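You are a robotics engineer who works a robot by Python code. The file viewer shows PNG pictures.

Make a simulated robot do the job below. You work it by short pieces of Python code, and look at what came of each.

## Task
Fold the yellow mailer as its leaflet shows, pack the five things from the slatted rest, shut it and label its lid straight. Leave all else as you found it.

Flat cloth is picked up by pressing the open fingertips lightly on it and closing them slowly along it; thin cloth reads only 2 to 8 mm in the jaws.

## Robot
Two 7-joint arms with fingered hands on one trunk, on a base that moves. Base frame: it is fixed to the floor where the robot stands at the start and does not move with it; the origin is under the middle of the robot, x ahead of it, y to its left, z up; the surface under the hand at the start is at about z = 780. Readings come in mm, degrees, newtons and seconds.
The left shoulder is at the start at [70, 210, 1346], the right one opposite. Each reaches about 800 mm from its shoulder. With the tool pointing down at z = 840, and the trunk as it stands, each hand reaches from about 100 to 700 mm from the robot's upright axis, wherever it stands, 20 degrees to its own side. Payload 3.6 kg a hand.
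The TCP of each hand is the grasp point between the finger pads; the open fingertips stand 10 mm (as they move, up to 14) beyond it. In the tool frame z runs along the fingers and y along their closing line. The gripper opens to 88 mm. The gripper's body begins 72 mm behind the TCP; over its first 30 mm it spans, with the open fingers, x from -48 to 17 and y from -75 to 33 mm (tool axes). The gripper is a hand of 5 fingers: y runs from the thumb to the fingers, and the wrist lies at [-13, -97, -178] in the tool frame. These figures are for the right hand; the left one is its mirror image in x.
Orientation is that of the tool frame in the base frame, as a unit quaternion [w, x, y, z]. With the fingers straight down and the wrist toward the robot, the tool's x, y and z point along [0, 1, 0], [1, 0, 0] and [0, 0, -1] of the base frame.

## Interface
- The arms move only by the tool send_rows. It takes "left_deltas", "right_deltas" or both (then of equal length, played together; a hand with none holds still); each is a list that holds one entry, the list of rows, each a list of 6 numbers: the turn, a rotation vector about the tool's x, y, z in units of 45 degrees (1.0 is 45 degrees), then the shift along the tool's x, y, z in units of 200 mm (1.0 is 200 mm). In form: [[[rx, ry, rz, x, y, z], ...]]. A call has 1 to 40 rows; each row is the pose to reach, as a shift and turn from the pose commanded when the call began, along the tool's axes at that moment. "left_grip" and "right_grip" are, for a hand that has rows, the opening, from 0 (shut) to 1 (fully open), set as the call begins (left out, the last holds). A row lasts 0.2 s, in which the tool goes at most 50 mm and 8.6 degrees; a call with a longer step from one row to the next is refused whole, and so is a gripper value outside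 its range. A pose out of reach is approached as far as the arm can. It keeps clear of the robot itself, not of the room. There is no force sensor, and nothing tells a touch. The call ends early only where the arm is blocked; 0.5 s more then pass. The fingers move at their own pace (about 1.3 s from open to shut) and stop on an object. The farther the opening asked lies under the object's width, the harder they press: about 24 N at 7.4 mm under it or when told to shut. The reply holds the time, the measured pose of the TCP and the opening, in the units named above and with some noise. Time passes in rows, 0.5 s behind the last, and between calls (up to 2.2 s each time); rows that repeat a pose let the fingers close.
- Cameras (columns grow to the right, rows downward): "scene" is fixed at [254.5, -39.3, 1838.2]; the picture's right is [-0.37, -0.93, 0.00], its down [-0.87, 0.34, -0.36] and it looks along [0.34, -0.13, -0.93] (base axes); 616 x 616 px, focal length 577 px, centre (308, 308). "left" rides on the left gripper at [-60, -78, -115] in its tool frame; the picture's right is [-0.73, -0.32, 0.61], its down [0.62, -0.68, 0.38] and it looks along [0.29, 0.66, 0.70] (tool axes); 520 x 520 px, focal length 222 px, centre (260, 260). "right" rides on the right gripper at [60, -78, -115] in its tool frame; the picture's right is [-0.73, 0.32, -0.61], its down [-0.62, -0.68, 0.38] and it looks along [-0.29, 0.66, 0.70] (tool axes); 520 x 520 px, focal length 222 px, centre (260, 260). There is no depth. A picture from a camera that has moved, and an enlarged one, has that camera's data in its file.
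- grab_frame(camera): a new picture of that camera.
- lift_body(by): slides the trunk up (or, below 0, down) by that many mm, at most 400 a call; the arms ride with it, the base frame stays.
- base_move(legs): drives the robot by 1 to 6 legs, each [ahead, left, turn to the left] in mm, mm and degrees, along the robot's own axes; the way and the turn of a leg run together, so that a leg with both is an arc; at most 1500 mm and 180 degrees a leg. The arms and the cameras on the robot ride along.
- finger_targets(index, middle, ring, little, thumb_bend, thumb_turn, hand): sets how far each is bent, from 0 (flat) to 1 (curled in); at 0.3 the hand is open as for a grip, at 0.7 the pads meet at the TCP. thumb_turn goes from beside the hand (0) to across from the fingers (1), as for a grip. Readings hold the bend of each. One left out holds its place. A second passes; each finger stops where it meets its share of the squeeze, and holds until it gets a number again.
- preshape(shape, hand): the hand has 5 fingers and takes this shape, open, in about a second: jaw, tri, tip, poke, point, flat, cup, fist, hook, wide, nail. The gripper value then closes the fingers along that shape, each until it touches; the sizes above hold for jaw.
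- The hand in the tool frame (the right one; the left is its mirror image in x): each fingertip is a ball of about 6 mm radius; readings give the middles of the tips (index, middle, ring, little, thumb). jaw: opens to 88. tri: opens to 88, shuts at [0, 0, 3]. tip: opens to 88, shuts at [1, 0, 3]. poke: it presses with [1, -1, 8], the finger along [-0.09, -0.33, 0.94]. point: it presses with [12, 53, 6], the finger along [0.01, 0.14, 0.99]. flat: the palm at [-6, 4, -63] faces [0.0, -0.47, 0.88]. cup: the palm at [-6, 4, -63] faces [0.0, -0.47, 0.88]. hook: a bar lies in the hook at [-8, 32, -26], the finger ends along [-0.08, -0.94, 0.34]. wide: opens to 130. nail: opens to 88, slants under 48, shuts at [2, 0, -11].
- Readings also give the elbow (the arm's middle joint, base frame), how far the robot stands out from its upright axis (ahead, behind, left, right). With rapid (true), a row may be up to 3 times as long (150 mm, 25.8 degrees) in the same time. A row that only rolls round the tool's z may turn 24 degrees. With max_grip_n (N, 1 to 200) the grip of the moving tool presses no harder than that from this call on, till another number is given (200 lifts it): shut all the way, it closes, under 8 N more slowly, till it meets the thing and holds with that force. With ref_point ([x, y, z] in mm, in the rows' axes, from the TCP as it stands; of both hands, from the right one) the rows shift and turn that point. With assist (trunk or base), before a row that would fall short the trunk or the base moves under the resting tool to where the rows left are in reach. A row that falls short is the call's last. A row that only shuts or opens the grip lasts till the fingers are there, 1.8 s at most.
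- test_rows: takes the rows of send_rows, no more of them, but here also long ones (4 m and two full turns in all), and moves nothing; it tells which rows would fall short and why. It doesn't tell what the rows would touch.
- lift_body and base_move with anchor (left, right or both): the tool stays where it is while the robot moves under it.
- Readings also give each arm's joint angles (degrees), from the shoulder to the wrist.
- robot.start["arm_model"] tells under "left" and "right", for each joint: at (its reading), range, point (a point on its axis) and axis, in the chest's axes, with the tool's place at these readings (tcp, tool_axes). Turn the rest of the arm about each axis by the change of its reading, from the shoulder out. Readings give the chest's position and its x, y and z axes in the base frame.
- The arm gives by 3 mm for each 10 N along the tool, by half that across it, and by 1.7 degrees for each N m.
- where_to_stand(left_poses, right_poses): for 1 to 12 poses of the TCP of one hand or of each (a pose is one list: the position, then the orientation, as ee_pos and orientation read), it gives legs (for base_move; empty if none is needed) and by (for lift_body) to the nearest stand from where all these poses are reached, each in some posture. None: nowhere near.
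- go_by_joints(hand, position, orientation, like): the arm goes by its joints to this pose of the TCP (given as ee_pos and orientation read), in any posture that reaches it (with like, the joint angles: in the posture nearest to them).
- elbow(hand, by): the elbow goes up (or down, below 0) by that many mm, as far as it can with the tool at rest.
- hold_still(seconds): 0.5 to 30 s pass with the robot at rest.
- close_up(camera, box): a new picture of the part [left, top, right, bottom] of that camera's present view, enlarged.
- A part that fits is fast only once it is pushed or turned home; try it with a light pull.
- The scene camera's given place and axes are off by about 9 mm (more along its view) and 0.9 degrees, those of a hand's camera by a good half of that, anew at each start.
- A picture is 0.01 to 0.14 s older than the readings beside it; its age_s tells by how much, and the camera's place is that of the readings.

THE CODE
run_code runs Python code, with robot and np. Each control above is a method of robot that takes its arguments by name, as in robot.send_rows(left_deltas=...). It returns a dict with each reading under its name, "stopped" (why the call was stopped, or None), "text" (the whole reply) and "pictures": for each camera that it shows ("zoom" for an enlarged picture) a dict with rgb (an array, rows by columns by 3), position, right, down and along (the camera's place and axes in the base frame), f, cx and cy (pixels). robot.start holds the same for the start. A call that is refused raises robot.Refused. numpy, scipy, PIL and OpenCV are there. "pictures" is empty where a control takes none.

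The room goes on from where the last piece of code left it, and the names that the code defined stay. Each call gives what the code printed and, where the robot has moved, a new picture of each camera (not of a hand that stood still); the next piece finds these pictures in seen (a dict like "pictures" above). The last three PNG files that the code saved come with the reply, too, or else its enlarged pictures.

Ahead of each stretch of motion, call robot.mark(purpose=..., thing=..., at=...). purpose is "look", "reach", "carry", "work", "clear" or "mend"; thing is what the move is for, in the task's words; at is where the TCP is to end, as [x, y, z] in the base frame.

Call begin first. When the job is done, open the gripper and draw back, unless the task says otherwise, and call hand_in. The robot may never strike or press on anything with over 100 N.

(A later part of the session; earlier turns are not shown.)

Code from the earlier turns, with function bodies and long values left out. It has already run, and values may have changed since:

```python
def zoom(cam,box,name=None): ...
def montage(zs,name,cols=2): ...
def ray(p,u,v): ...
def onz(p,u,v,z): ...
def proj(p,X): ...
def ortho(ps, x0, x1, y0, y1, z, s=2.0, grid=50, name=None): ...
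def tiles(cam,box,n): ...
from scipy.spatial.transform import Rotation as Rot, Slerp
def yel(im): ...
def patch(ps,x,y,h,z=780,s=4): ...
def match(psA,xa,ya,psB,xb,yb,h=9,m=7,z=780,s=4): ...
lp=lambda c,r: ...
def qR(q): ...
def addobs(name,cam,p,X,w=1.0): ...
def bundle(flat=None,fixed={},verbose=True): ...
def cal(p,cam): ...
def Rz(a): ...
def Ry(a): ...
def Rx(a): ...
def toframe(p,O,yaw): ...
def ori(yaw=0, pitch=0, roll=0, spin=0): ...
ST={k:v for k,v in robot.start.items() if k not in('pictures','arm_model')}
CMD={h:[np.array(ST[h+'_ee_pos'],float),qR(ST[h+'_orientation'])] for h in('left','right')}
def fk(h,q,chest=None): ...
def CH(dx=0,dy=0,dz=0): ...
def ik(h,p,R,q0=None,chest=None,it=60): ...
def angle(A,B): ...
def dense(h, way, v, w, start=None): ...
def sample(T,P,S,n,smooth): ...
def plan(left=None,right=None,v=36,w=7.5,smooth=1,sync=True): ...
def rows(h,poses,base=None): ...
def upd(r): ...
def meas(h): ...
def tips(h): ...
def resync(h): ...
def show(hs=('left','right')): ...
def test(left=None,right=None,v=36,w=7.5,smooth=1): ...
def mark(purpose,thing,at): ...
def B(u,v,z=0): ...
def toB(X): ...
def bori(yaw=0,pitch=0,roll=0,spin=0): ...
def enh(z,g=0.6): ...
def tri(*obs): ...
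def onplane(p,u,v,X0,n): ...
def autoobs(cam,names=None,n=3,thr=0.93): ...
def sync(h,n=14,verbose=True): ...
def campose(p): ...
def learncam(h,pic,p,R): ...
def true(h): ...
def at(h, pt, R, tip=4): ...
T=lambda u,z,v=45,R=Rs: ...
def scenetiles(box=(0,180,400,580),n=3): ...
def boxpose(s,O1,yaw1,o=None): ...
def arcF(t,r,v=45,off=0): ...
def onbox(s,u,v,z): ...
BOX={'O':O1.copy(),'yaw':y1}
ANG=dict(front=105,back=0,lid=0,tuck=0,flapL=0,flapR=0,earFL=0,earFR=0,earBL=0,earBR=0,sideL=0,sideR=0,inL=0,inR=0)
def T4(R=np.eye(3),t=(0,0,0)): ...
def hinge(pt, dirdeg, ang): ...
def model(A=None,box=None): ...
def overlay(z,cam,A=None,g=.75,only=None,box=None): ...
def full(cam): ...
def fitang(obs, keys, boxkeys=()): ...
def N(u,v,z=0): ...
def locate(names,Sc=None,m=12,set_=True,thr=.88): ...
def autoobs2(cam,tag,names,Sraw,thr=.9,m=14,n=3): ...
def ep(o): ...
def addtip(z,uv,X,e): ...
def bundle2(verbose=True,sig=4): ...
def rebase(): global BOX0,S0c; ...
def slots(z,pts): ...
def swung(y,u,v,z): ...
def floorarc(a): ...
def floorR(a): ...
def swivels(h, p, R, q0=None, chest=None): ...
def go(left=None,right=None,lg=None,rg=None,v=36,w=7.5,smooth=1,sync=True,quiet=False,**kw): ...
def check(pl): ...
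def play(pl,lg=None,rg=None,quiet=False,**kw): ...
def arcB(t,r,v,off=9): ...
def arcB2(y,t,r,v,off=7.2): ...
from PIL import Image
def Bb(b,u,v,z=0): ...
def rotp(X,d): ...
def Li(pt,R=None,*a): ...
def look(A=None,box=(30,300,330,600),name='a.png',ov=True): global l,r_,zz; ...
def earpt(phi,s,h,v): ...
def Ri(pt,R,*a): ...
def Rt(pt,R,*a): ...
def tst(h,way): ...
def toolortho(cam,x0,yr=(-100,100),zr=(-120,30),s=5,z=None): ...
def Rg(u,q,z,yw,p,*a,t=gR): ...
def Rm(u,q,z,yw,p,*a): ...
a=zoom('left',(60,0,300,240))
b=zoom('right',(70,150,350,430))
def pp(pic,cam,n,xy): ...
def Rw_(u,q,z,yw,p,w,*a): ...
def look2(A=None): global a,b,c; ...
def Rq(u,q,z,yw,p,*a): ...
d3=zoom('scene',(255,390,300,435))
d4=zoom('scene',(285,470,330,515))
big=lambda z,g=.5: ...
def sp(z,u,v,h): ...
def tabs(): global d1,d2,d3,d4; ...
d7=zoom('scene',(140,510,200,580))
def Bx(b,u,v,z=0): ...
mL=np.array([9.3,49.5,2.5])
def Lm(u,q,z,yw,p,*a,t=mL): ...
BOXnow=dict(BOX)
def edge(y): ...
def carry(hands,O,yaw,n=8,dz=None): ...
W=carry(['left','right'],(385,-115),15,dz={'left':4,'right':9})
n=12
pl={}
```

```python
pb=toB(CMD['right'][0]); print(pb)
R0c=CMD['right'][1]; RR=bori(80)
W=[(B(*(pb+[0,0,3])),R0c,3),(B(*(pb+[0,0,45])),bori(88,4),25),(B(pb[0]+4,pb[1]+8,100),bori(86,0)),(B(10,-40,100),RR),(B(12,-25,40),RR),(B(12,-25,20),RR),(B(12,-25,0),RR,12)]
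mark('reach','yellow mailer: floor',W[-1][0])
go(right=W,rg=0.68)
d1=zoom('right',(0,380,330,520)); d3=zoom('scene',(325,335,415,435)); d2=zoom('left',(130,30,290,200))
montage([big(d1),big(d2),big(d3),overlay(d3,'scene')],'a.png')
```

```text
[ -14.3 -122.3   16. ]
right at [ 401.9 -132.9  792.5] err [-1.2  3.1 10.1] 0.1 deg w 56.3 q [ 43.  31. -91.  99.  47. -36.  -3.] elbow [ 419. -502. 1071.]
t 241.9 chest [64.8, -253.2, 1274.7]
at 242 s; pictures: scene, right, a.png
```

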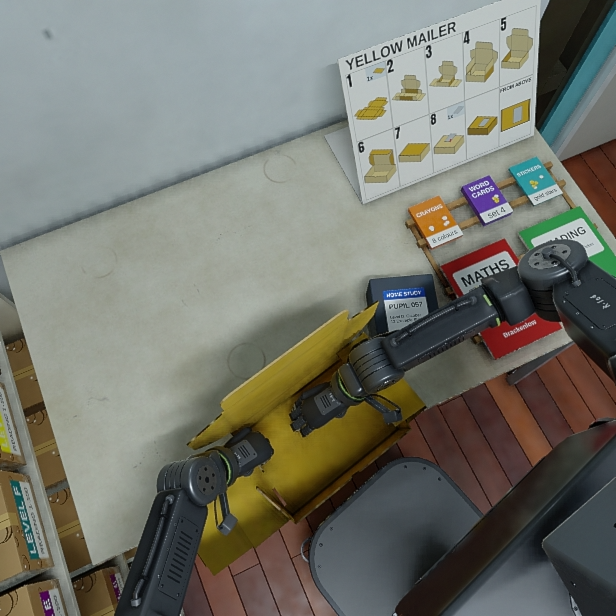

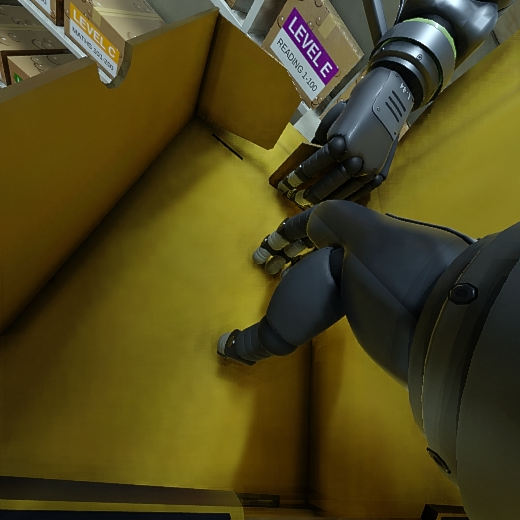

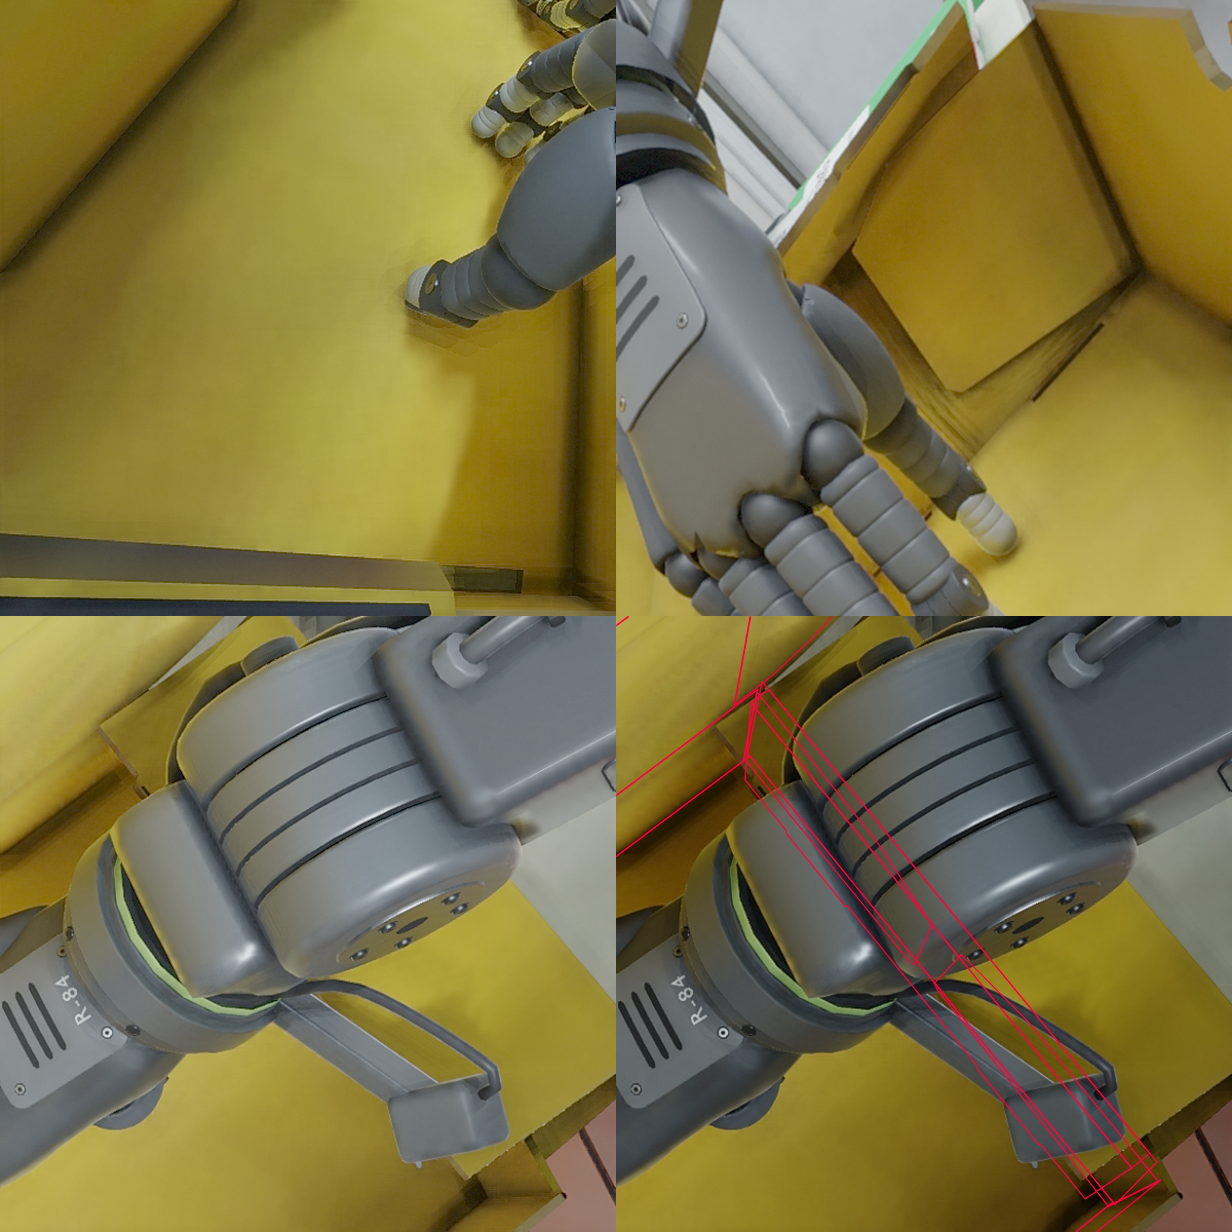

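```python
l=full('left'); r_=full('right'); s_=full('scene')
c=zoom('scene',(310,310,450,450)); 
montage([big(c,.75),big(l,.6),big(r_,.6),big(zoom('left',(180,0,300,120)))],'a.png')
```

```text
at 242 s; pictures: a.png
```

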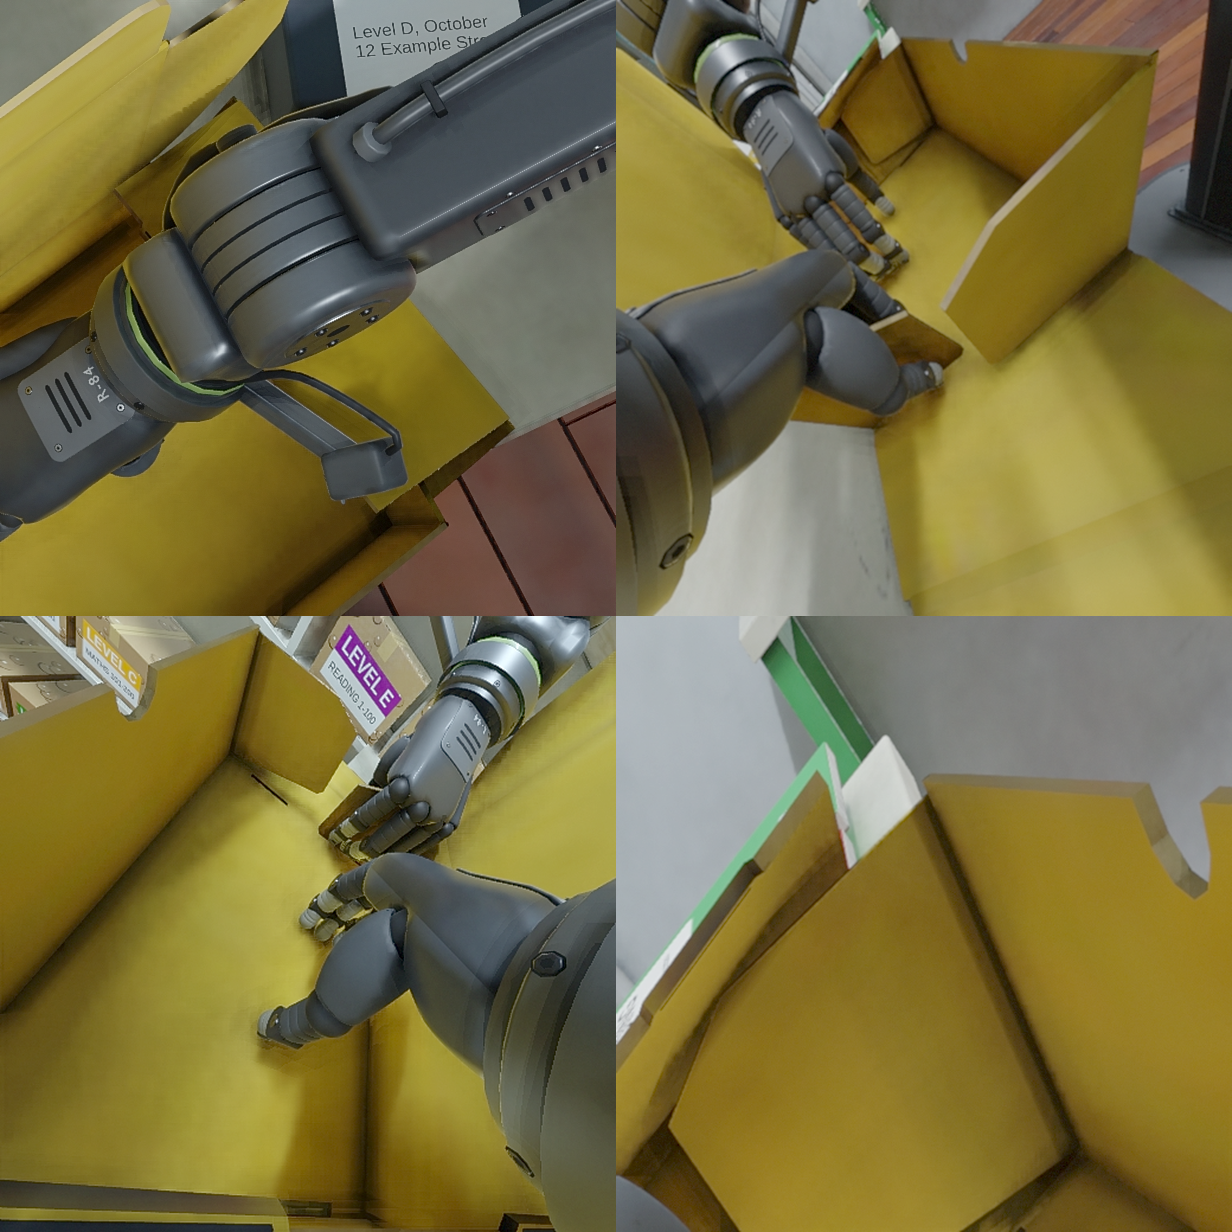

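```python
c2=zoom('scene',(180,450,320,590))
ANG.pop('topR',None); ANG.update(sideR=55,inR=110,front=78,earFR=85)
k=520/616
obs=[(c,'scene',(115,190),'inR',(72.5,79.5,-1.3)),(c,'scene',(378,512),'inR',(72.5,-79.5,-1.3)),(c,'scene',(512,426),'sideR',(75.5,-86)),(c,'scene',(237,97),'sideR',(75.5,86)),(c,'scene',(446,522),'front',(75.5,122)),
     (l,'left',((884-616)*k,30*k),'inR',(72.5,-79.5)),(l,'left',((903-616)*k,38*k),'front',(75.5,122)),(l,'left',((933-616)*k,126*k),'floor',(-85,-122)),(l,'left',((1130-616)*k,250*k),'floor',(-85,123)),(l,'left',((876-616)*k,430*k),'floor',(85,123)),(r_,'right',(235*k,(755-616)*k),'floor',(-85,122)),(r_,'right',(259*k,(628-616)*k),'front',(75.5,-122))]
fitang(obs,['sideR','inR','front'],['x','y','yaw'])
montage([overlay(c,'scene'),overlay(c2,'scene'),overlay(l,'left'),overlay(r_,'right')],'a.png')
```

```text
{'sideR': 53.0, 'inR': 109.2, 'front': 79.6} {'O': array([ 386.2, -117.3,  782.4]), 'yaw': np.float64(15.016766688354505), 'tilt': 0, 'roll': 0} res [0.6 1.4 2.1 0.6 2.2 7.9 3.4 4.7 2.4 3.5 5.2 2.2]
at 242 s; pictures: a.png
```

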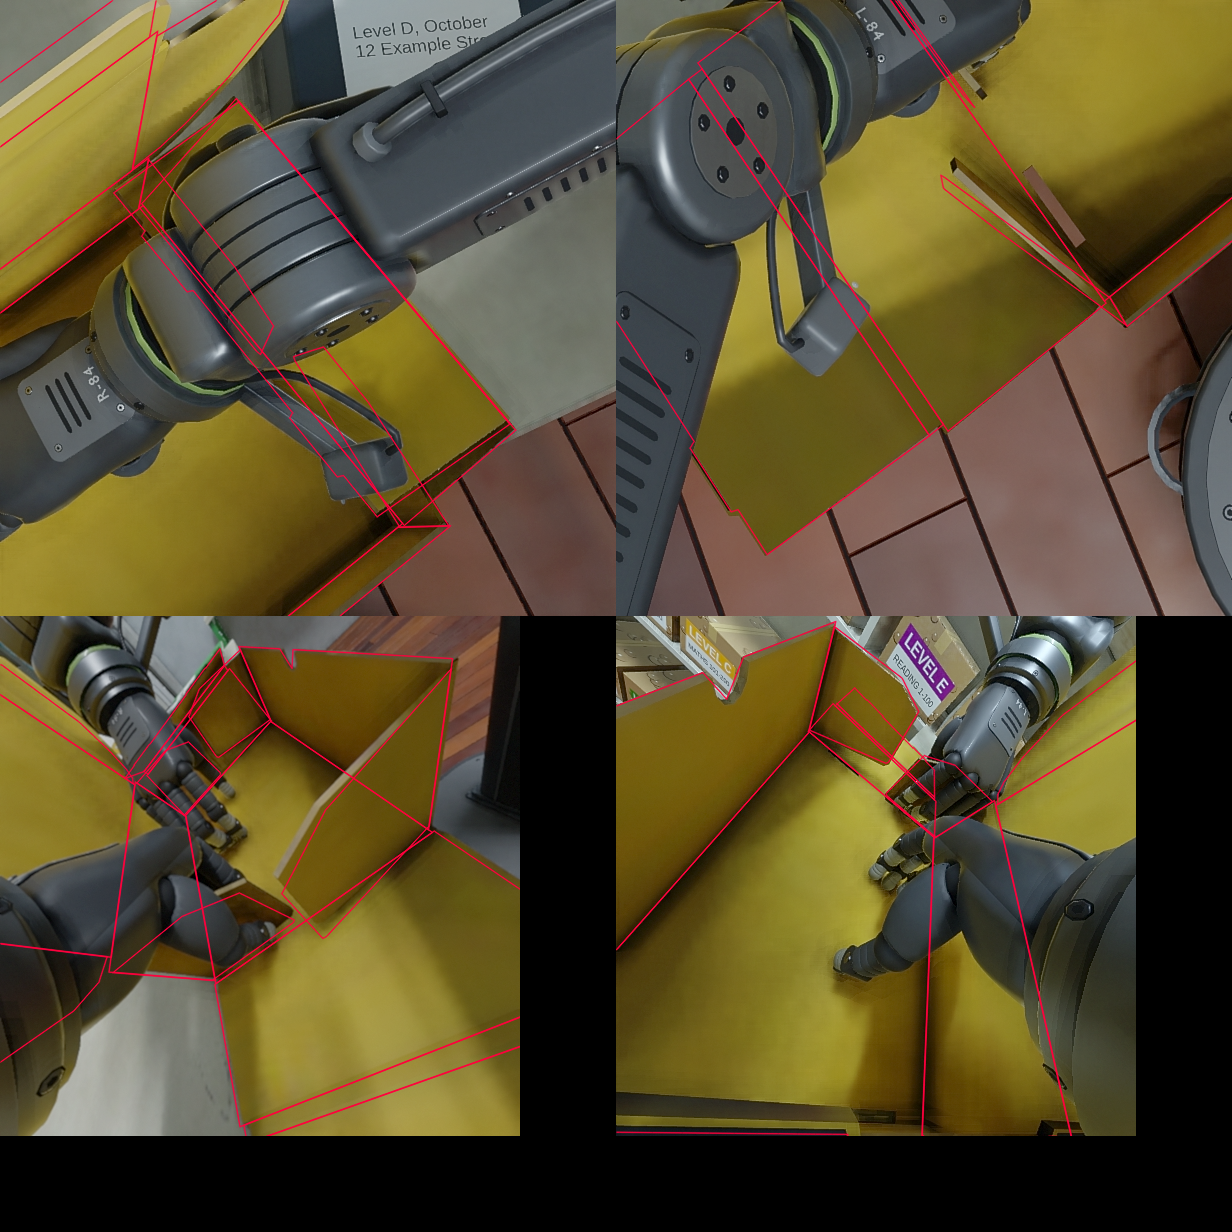

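```python
ANG.update(earFR=84,earFL=78,back=91)
w=60
def Rth(q,z,p,*a,u=-12,w=60,yw=90):
    R=bori(yw,p); return (B(u,q-124.5,z)-R@np.array([0,-(w/2+6),2.]),R,*a)
W=[(B(12,-27,40),RR),(B(8,-35,108),bori(84,0)),Rth(-62,104,8),Rth(-68,72,28),Rth(-58,47,42,20),Rth(-38,46,40,12),Rth(-20,49,34,12),Rth(-8,50,24,9),Rth(-7.5,44,17,8)]
for x in W: print((toB(x[0]+x[1]@np.array([-9,36,4.]))+[0,124.5,0]).round(),x[0].round())
mark('mend','yellow mailer: right side wall',W[-1][0])
go(right=W,left=[(CMD['left'][0]+[0,0,-5],CMD['left'][1],3)],sync=False)
print([toB(t).round(1)+[0,124.5,0] for t in tips('right')],ST['right_bend'])
ANG.update(sideR=90,inR=108,earFR=92)
def look3():
    global a,b,c
    a=zoom('left',(100,0,320,220)); b=zoom('right',(70,150,350,430)); c=zoom('scene',(305,325,425,445))
    montage([enh(a,.6),enh(b),enh(c),overlay(c,'scene')],'a.png'); montage([overlay(a,'left'),overlay(b,'right')],'b.png')
look3()
```

```text
[ 27. 131.  36.] [ 405. -140.  822.]
[ 21. 124. 104.] [ 403. -149.  890.]
[ -3.  10. 112.] [ 414. -266.  893.]
[ -3.  -3. 104.] [ 416. -277.  873.]
[-3. -3. 94.] [ 415. -272.  855.]
[-3. 18. 91.] [ 410. -252.  853.]
[-3. 41. 88.] [ 405. -232.  853.]
[-3. 59. 77.] [ 401. -217.  849.]
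[-3. 62. 63.] [ 400. -215.  839.]
left at [382.3  -2.8 792.9] err [ 1.9 -1.9  4. ] 0.2 deg w 0.0 q [ 36.  49. -75.  95.  87. -44. -63.] elbow [ 132.  211. 1098.]
right at [ 401.6 -215.6  840.2] err [ 1.6 -0.4  1.4] 0.3 deg w 59.5 q [ 46.  53. -95. 109. 104. -19. -66.] elbow [ 410. -602. 1130.]
t 246.4 chest [65.5, -255.4, 1275.9]
[array([-16.3,  60.4,  65.5]), array([-0.7, 61.4, 66.1]), array([12.5, 59.7, 68.7]), array([25.2, 59.1, 79.6]), array([-11.2, -11.1,  44.3])] [0.43, 0.43, 0.43, 0.43, 0.43, 0.99]
at 246 s; pictures: scene, right, a.png, b.png
```

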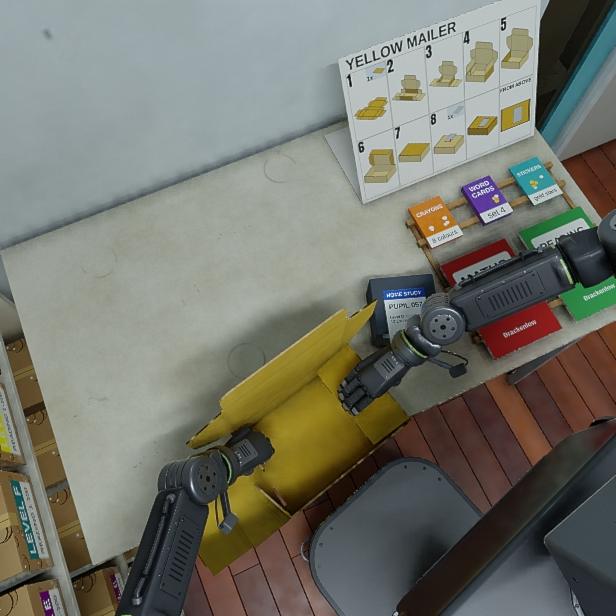

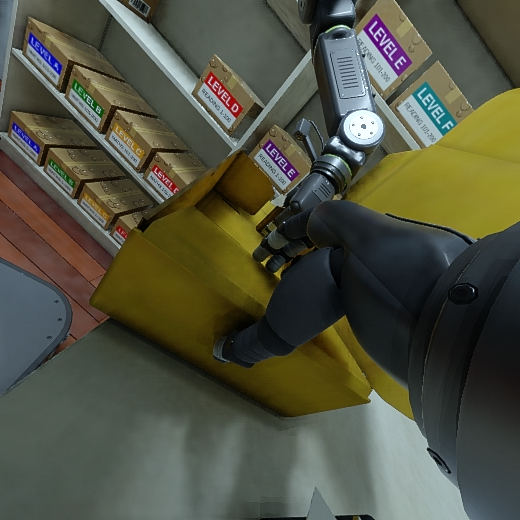

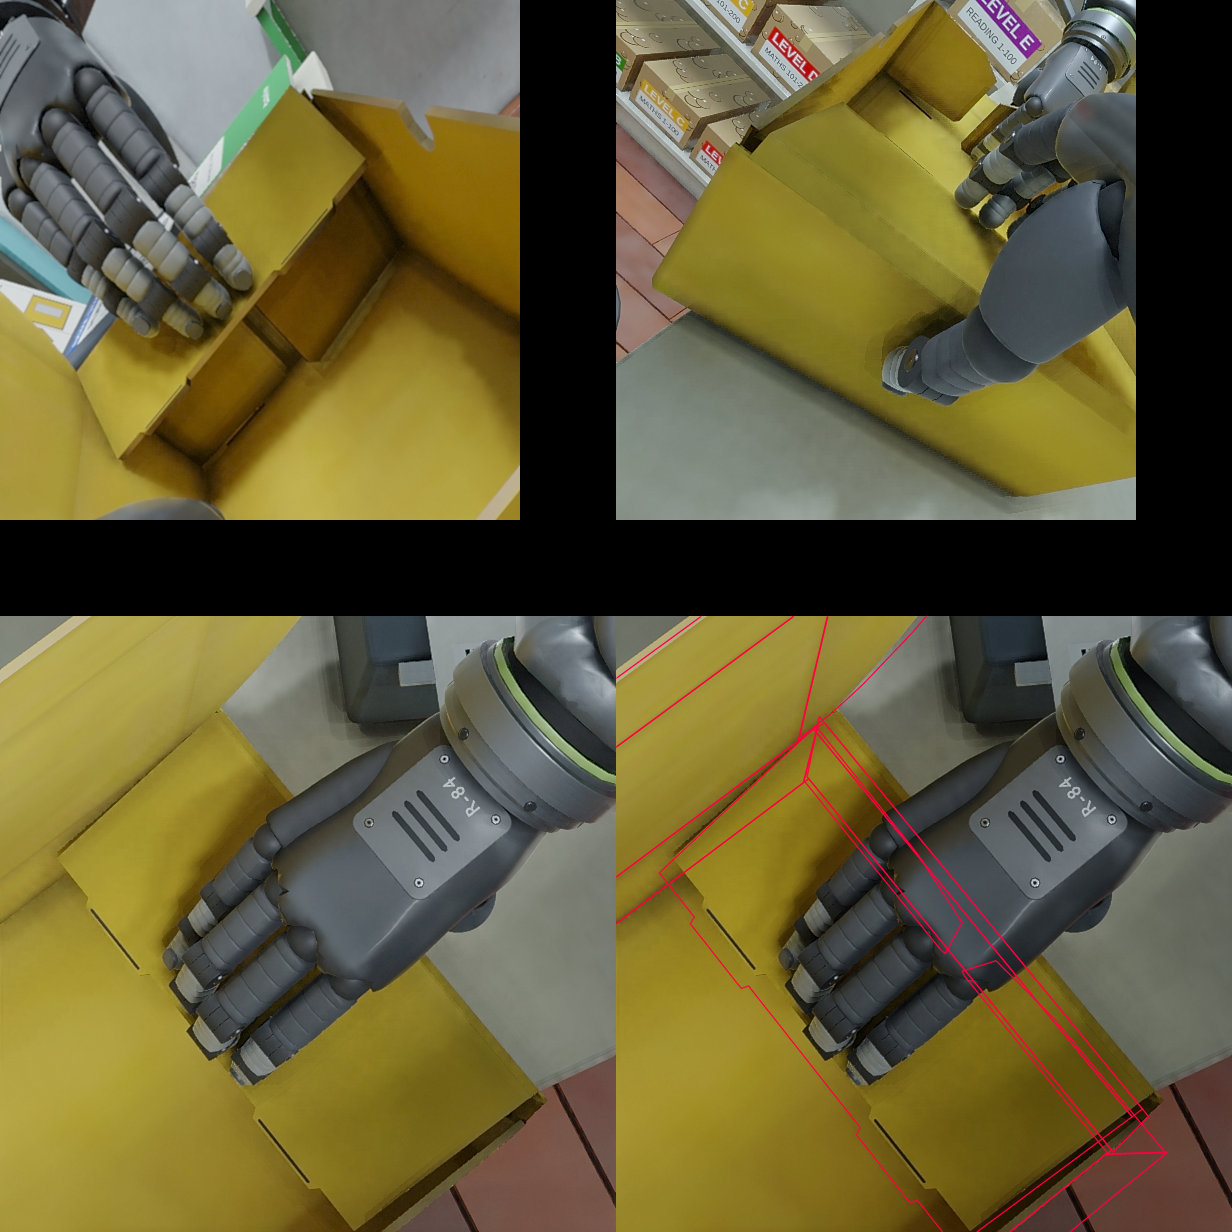

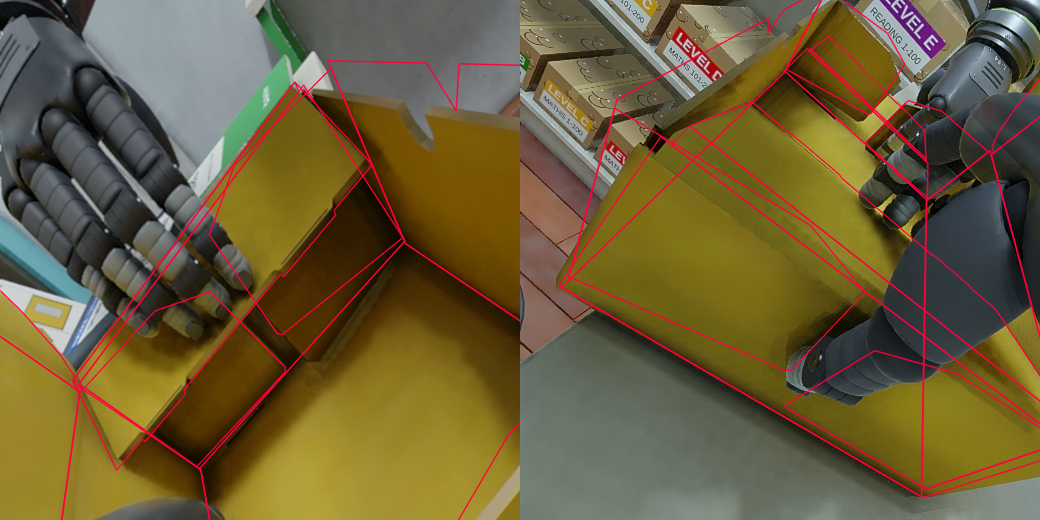

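```python
d1=zoom('left',(170,70,290,190))
fitang([(c,'scene',(59,238),'inR',(72.5,79.5,-1.3)),(c,'scene',(357,612),'inR',(72.5,-79.5,-1.3)),(c,'scene',(544,483),'sideR',(75.5,-86,-1.3)),(c,'scene',(217,94),'sideR',(75.5,86,-1.3)),(b,'right',(119,143),'sideR',(75.5,-86,-1.3)),(b,'right',(37,283),'sideR',(0,-86,-1.3)),(b,'right',(397,496),'sideR',(0,86,-1.3))],['sideR','inR'],['x','y','yaw'])
fitang([(c,'scene',(524,506),'front',(75.5,122)),(a,'left',(315,92),'front',(75.5,122)),(a,'left',(313,363),'earFR',(80,-3)),(a,'left',(258,303),'earFR',(81,-35))],['front','earFR'])
montage([big(d1,.45),np.array(Image.fromarray(overlay(d1,'left',g=.45)).resize((616,616)))],'a.png')
```

```text
{'sideR': 84.1, 'inR': 120.0} {'O': array([ 386.3, -115.4,  782.4]), 'yaw': np.float64(14.808688583464674), 'tilt': 0, 'roll': 0} res [2.8 2.3 1.8 2.4 2.  1.2 2.7]
{'front': 86.8, 'earFR': 110.0}  res [3.4 4.  2.1 5.2]
at 246 s; pictures: a.png
```

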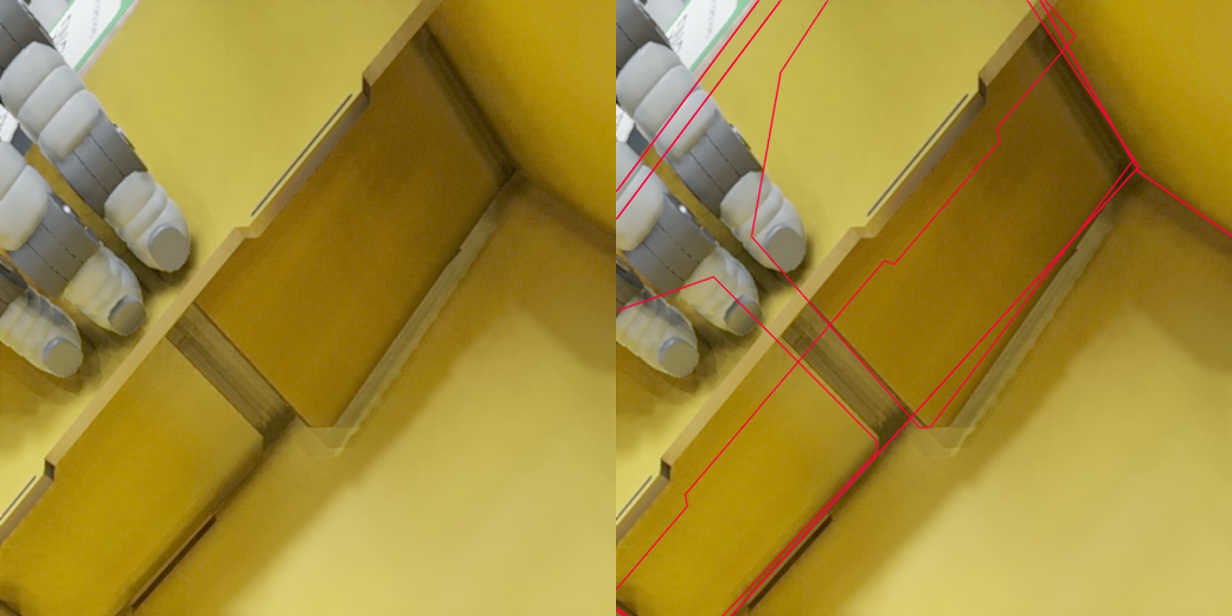

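```python
mark('mend','yellow mailer: right inner wall',B(-12,-103,45))
go(right=[Rth(-6.5,40,16,4,w=48),Rth(-7,36,12,4,w=48)],rg=46/88)
print([toB(t).round(1)+[0,124.5,0] for t in tips('right')],ST['right_bend'])
ANG.update(sideR=89,inR=130,earFR=95)
look3()
```

```text
right at [ 402.6 -219.8  827.4] err [ 1.7 -2.2  0.8] 0.3 deg w 42.9 q [  52.   51. -102.  109.   88.  -18.  -48.] elbow [ 423. -591. 1138.]
t 248.1 chest [65.9, -255.8, 1275.9]
[array([-15.8,  45. ,  47. ]), array([-1.9, 48. , 48. ]), array([13.1, 45.1, 50.8]), array([25.4, 44.7, 61. ]), array([-11.5,  -7.3,  36.2])] [0.52, 0.49, 0.52, 0.51, 0.51, 1.0]
at 248 s; pictures: scene, right, a.png, b.png
```

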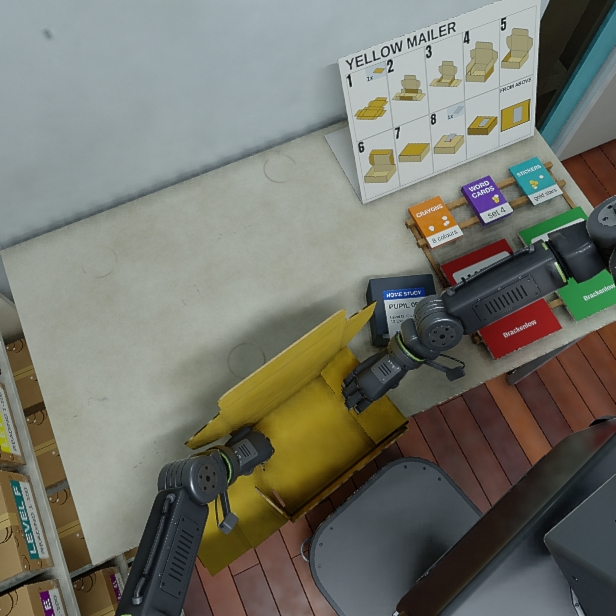

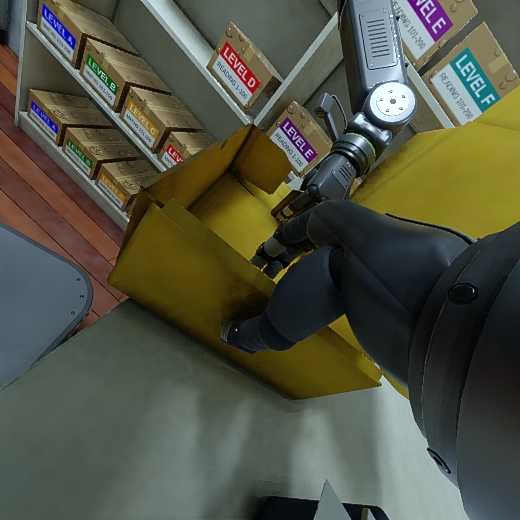

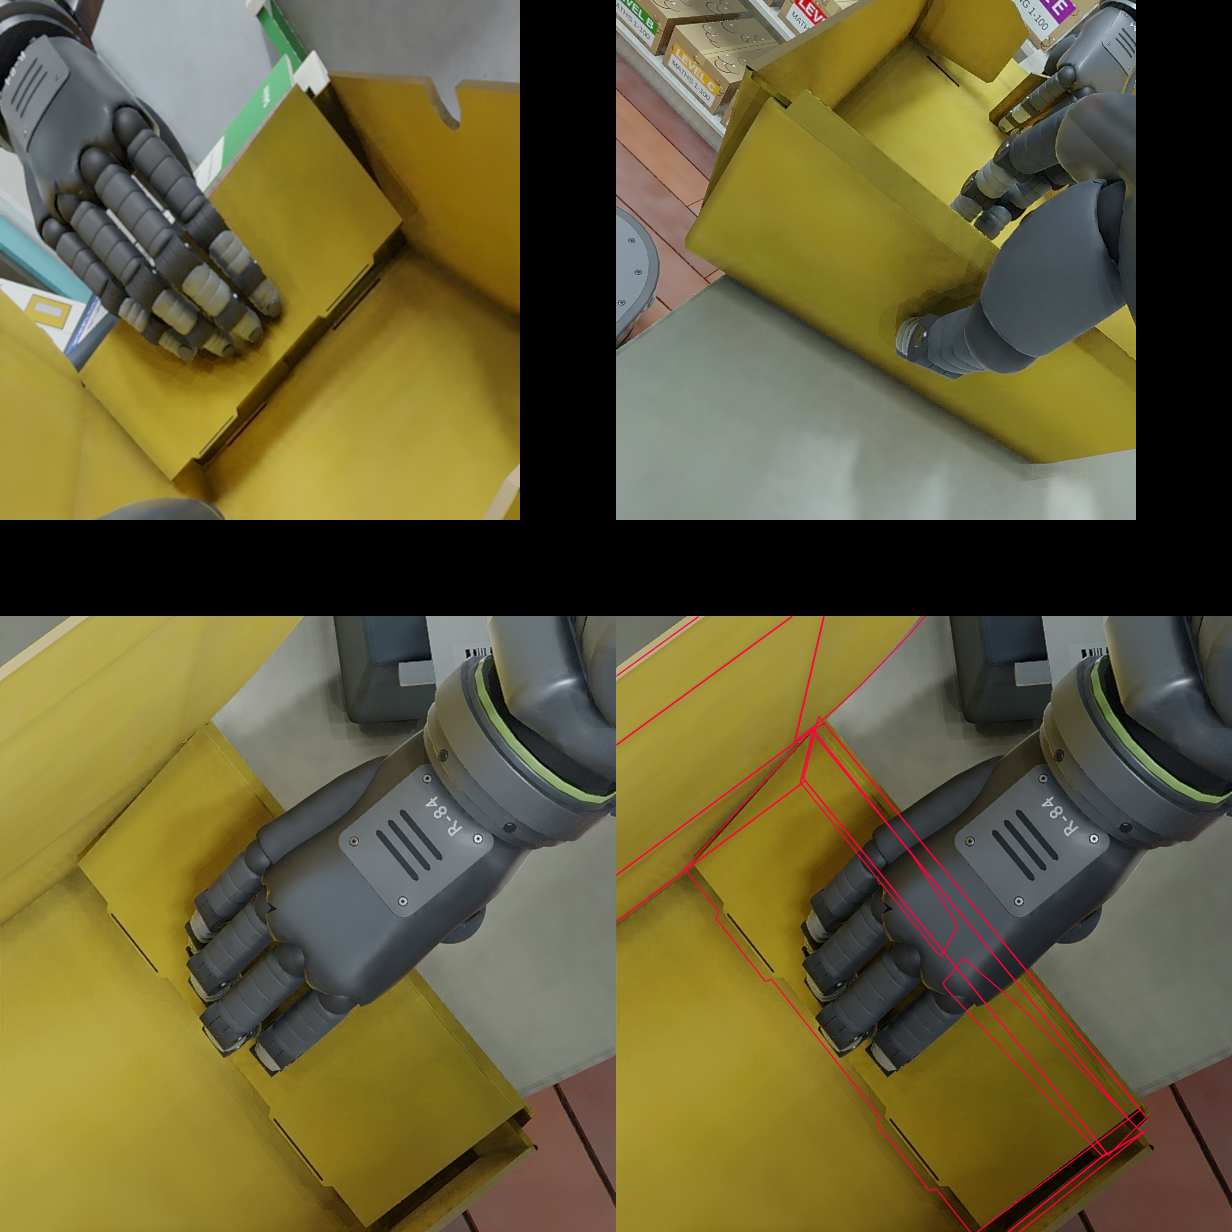

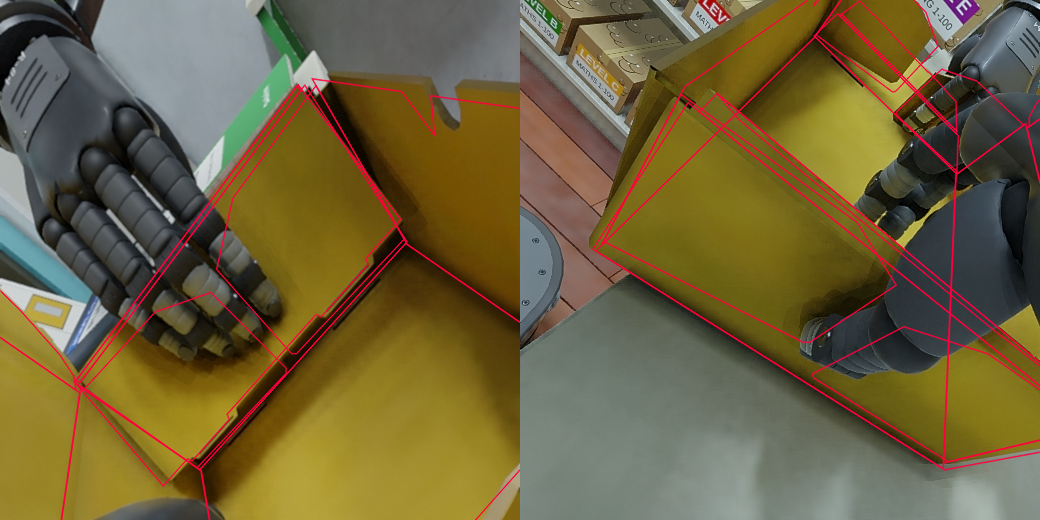

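```python
pl=plan(right=[Rq(-10,13,33,90,9,6),Rq(-10,5,19,90,4,5)]); pl['right']+=[pl['right'][-1]]*5
check(pl); play(pl,rg=0.0)
print([toB(t).round(1)+[0,124.5,0] for t in tips('right')],ST['right_bend'])
def tabs():
    global d1,d2,d3,d4
    Fr,_=model()
    def bx(cam,X,r):
        u,v=proj(cal(full(cam),cam),np.array([X]))[0]; return zoom(cam,(u-r,v-r,u+r,v+r))
    d1=bx('left',B(45,SG*118,2),28); d2=bx('left',B(-45,SG*118,2),28); d3=bx('scene',B(70,SG*120,60),22); d4=bx('scene',B(-70,SG*120,60),22)
    montage([big(d1),big(d2),big(d3),big(d4)],'a.png')
SG=-1; tabs()
```

```text
right at [ 405.6 -229.2  817.3] err [-1.6  4.3 15.9] 1.6 deg w 24.7 q [  55.   50. -105.  109.   75.  -22.  -34.] elbow [ 431. -578. 1140.]
t 250.9 chest [62.0, -254.1, 1274.2]
[array([-15.7,  27.8,  33.7]), array([-1.2, 27.3, 35.2]), array([12.4, 27.5, 38.3]), array([25.4, 24.3, 47. ]), array([-12.8,  -1.2,  34.6])] [0.6, 0.6, 0.6, 0.62, 0.6, 1.0]
at 251 s; pictures: scene, right, a.png
```

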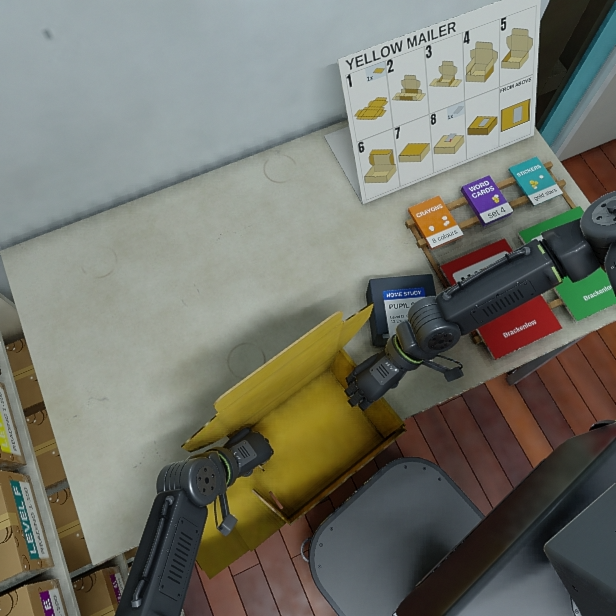

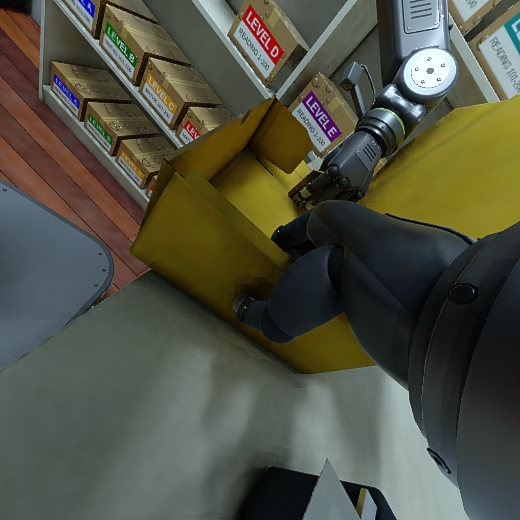

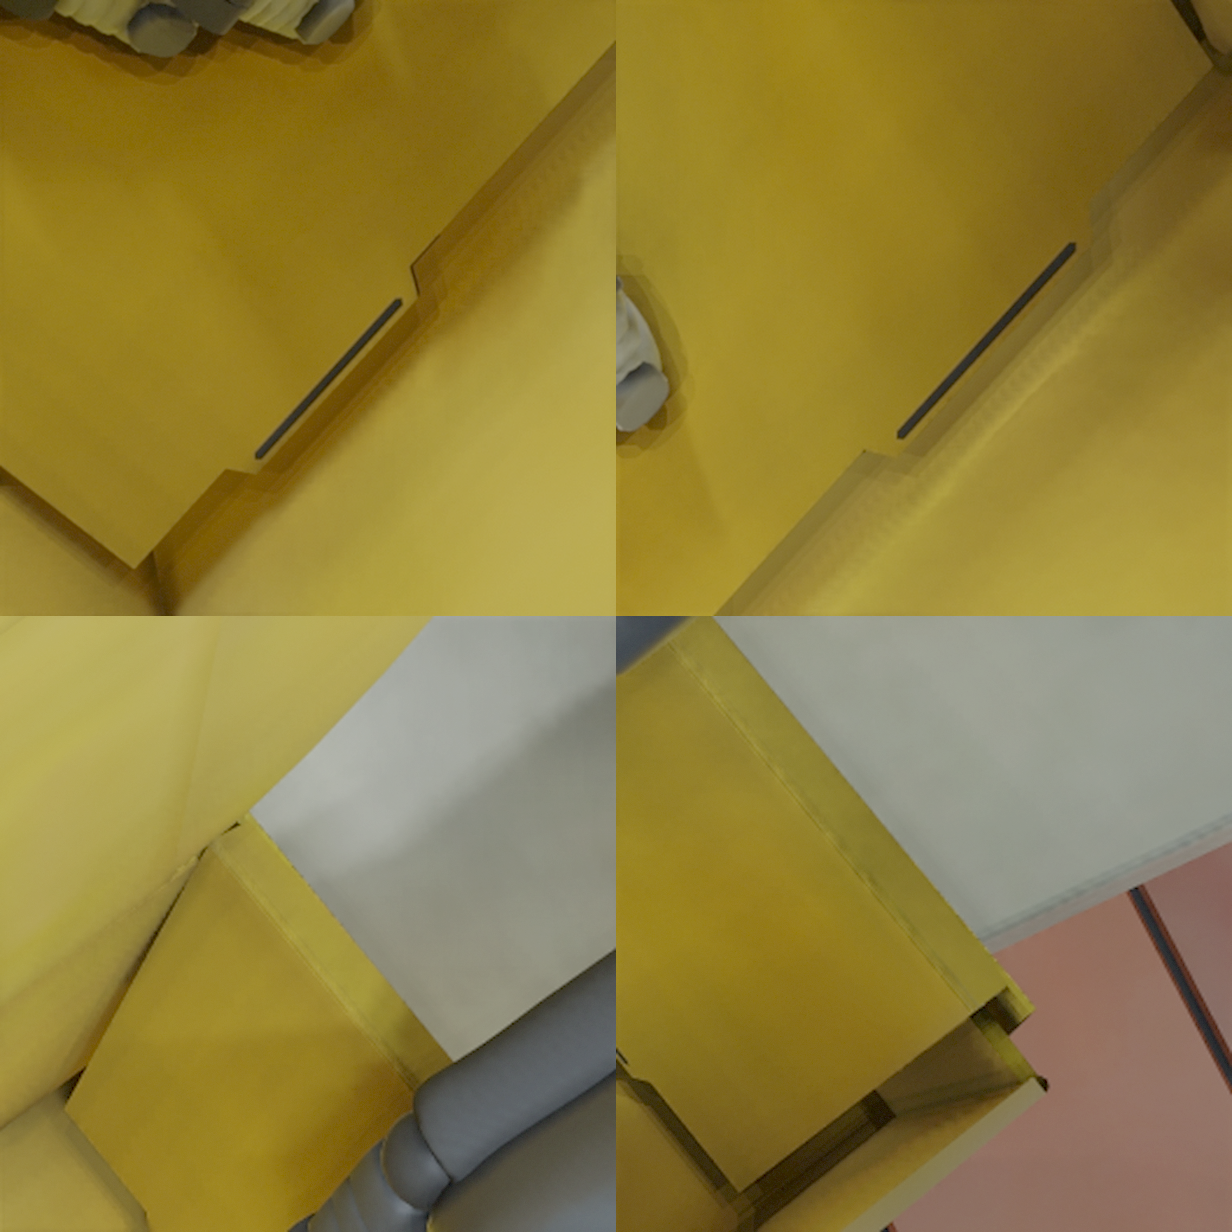

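```python
S1=[Rq(-11,5,37,90,4,9),Rq(-11,1,43,90,2,3)]
S2=[Rm(-25,52,44,72,-3,16),Rm(-40,52,44,52,-6,16),Rm(-36,54,43,32,-6,16),Rm(-28,54,42,26,-6,12),Rm(-6.5,54,42,26,-6,6)]
tst('right',S1+S2)
mark('mend','yellow mailer: front wall upright for the right inner wall',S2[-1][0])
go(right=S1+S2,left=[(CMD['left'][0]+[0,0,-2],CMD['left'][1],3)],rg=1.0,sync=False)
print([toB(t).round(1)+[0,124.5,0] for t in tips('right')],ST['right_bend'])
ANG.update(sideR=89,inR=143,earFR=91,front=90)
look3()
```

```text
18 1 ['every row is in reach']
left at [381.   -1.1 793.1] err [ 0.6 -0.2  6.2] 0.3 deg w 0.0 q [ 36.  49. -75.  95.  87. -44. -63.] elbow [ 133.  213. 1100.]
right at [ 355.1 -208.6  832.6] err [0.2 1.6 0.5] 0.1 deg w 79.9 q [ 18.  38. -76. 126.  -0. -76.  59.] elbow [ 330. -559. 1031.]
t 255.2 chest [64.9, -253.5, 1274.7]
[array([-14.3,  67.4,  41.1]), array([-4.8, 56.2, 42.3]), array([ 1.1, 43. , 44.4]), array([ 5.1, 31.8, 60.5]), array([-99.4,  21.1,  54.5])] [0.31, 0.3, 0.3, 0.31, 0.37, 0.97]
at 255 s; pictures: scene, right, a.png, b.png
```

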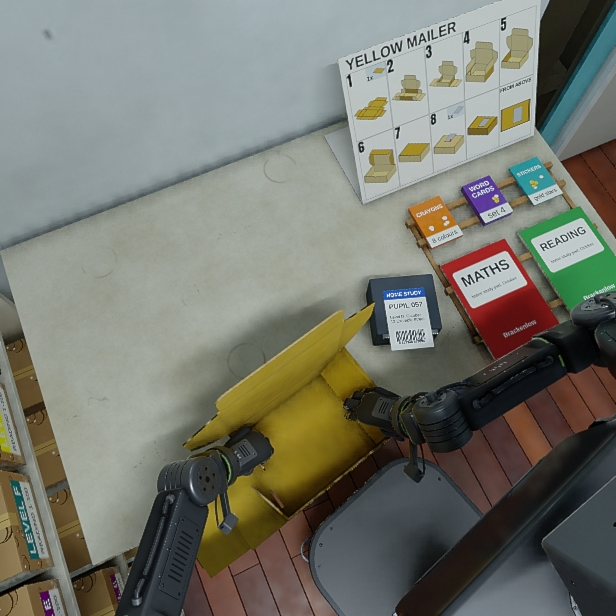

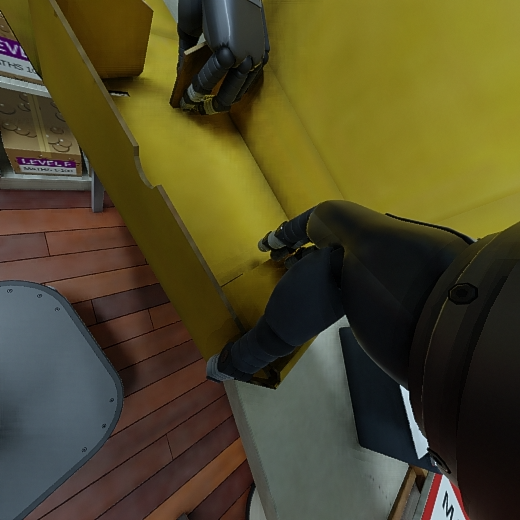

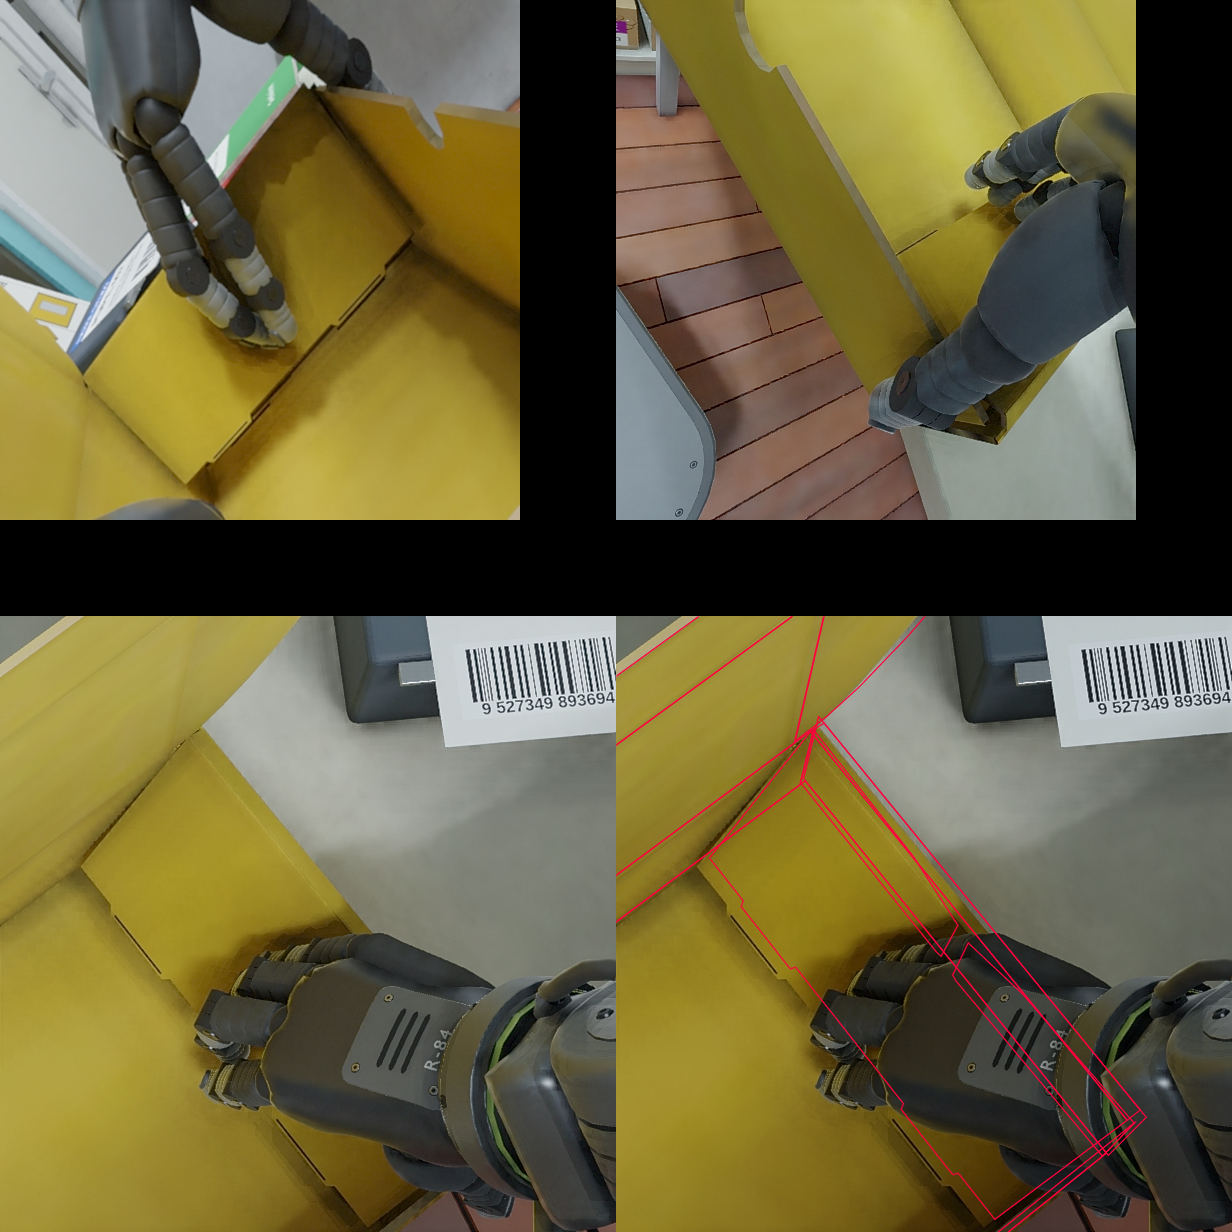

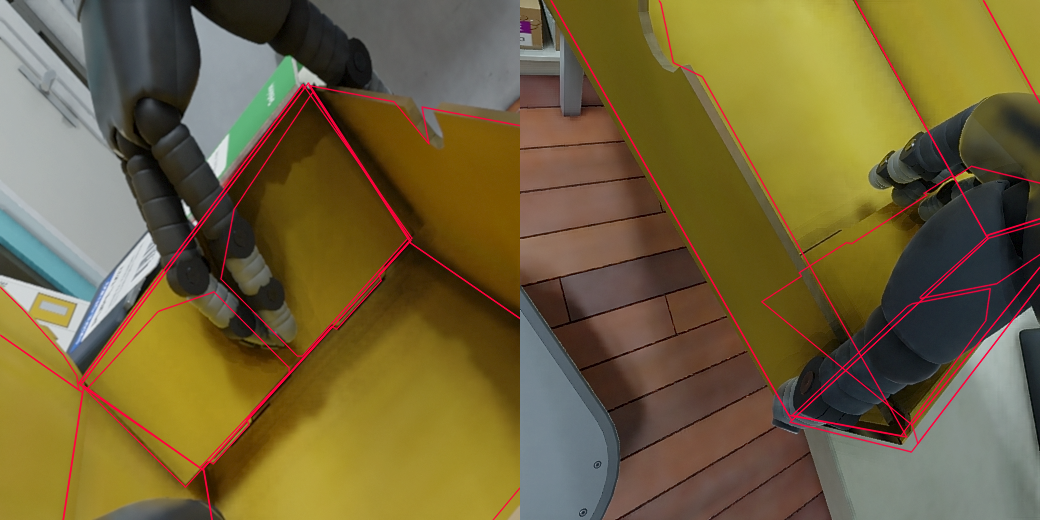

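```python
d1=zoom('right',(235,345,305,415)); d2=zoom('left',(205,15,265,75)); d3=zoom('scene',(330,335,360,365)); d4=zoom('left',(115,135,165,185))
montage([big(d1,.4),big(d2),big(d3),big(d4)],'a.png')
```

```text
at 258 s; pictures: a.png
```

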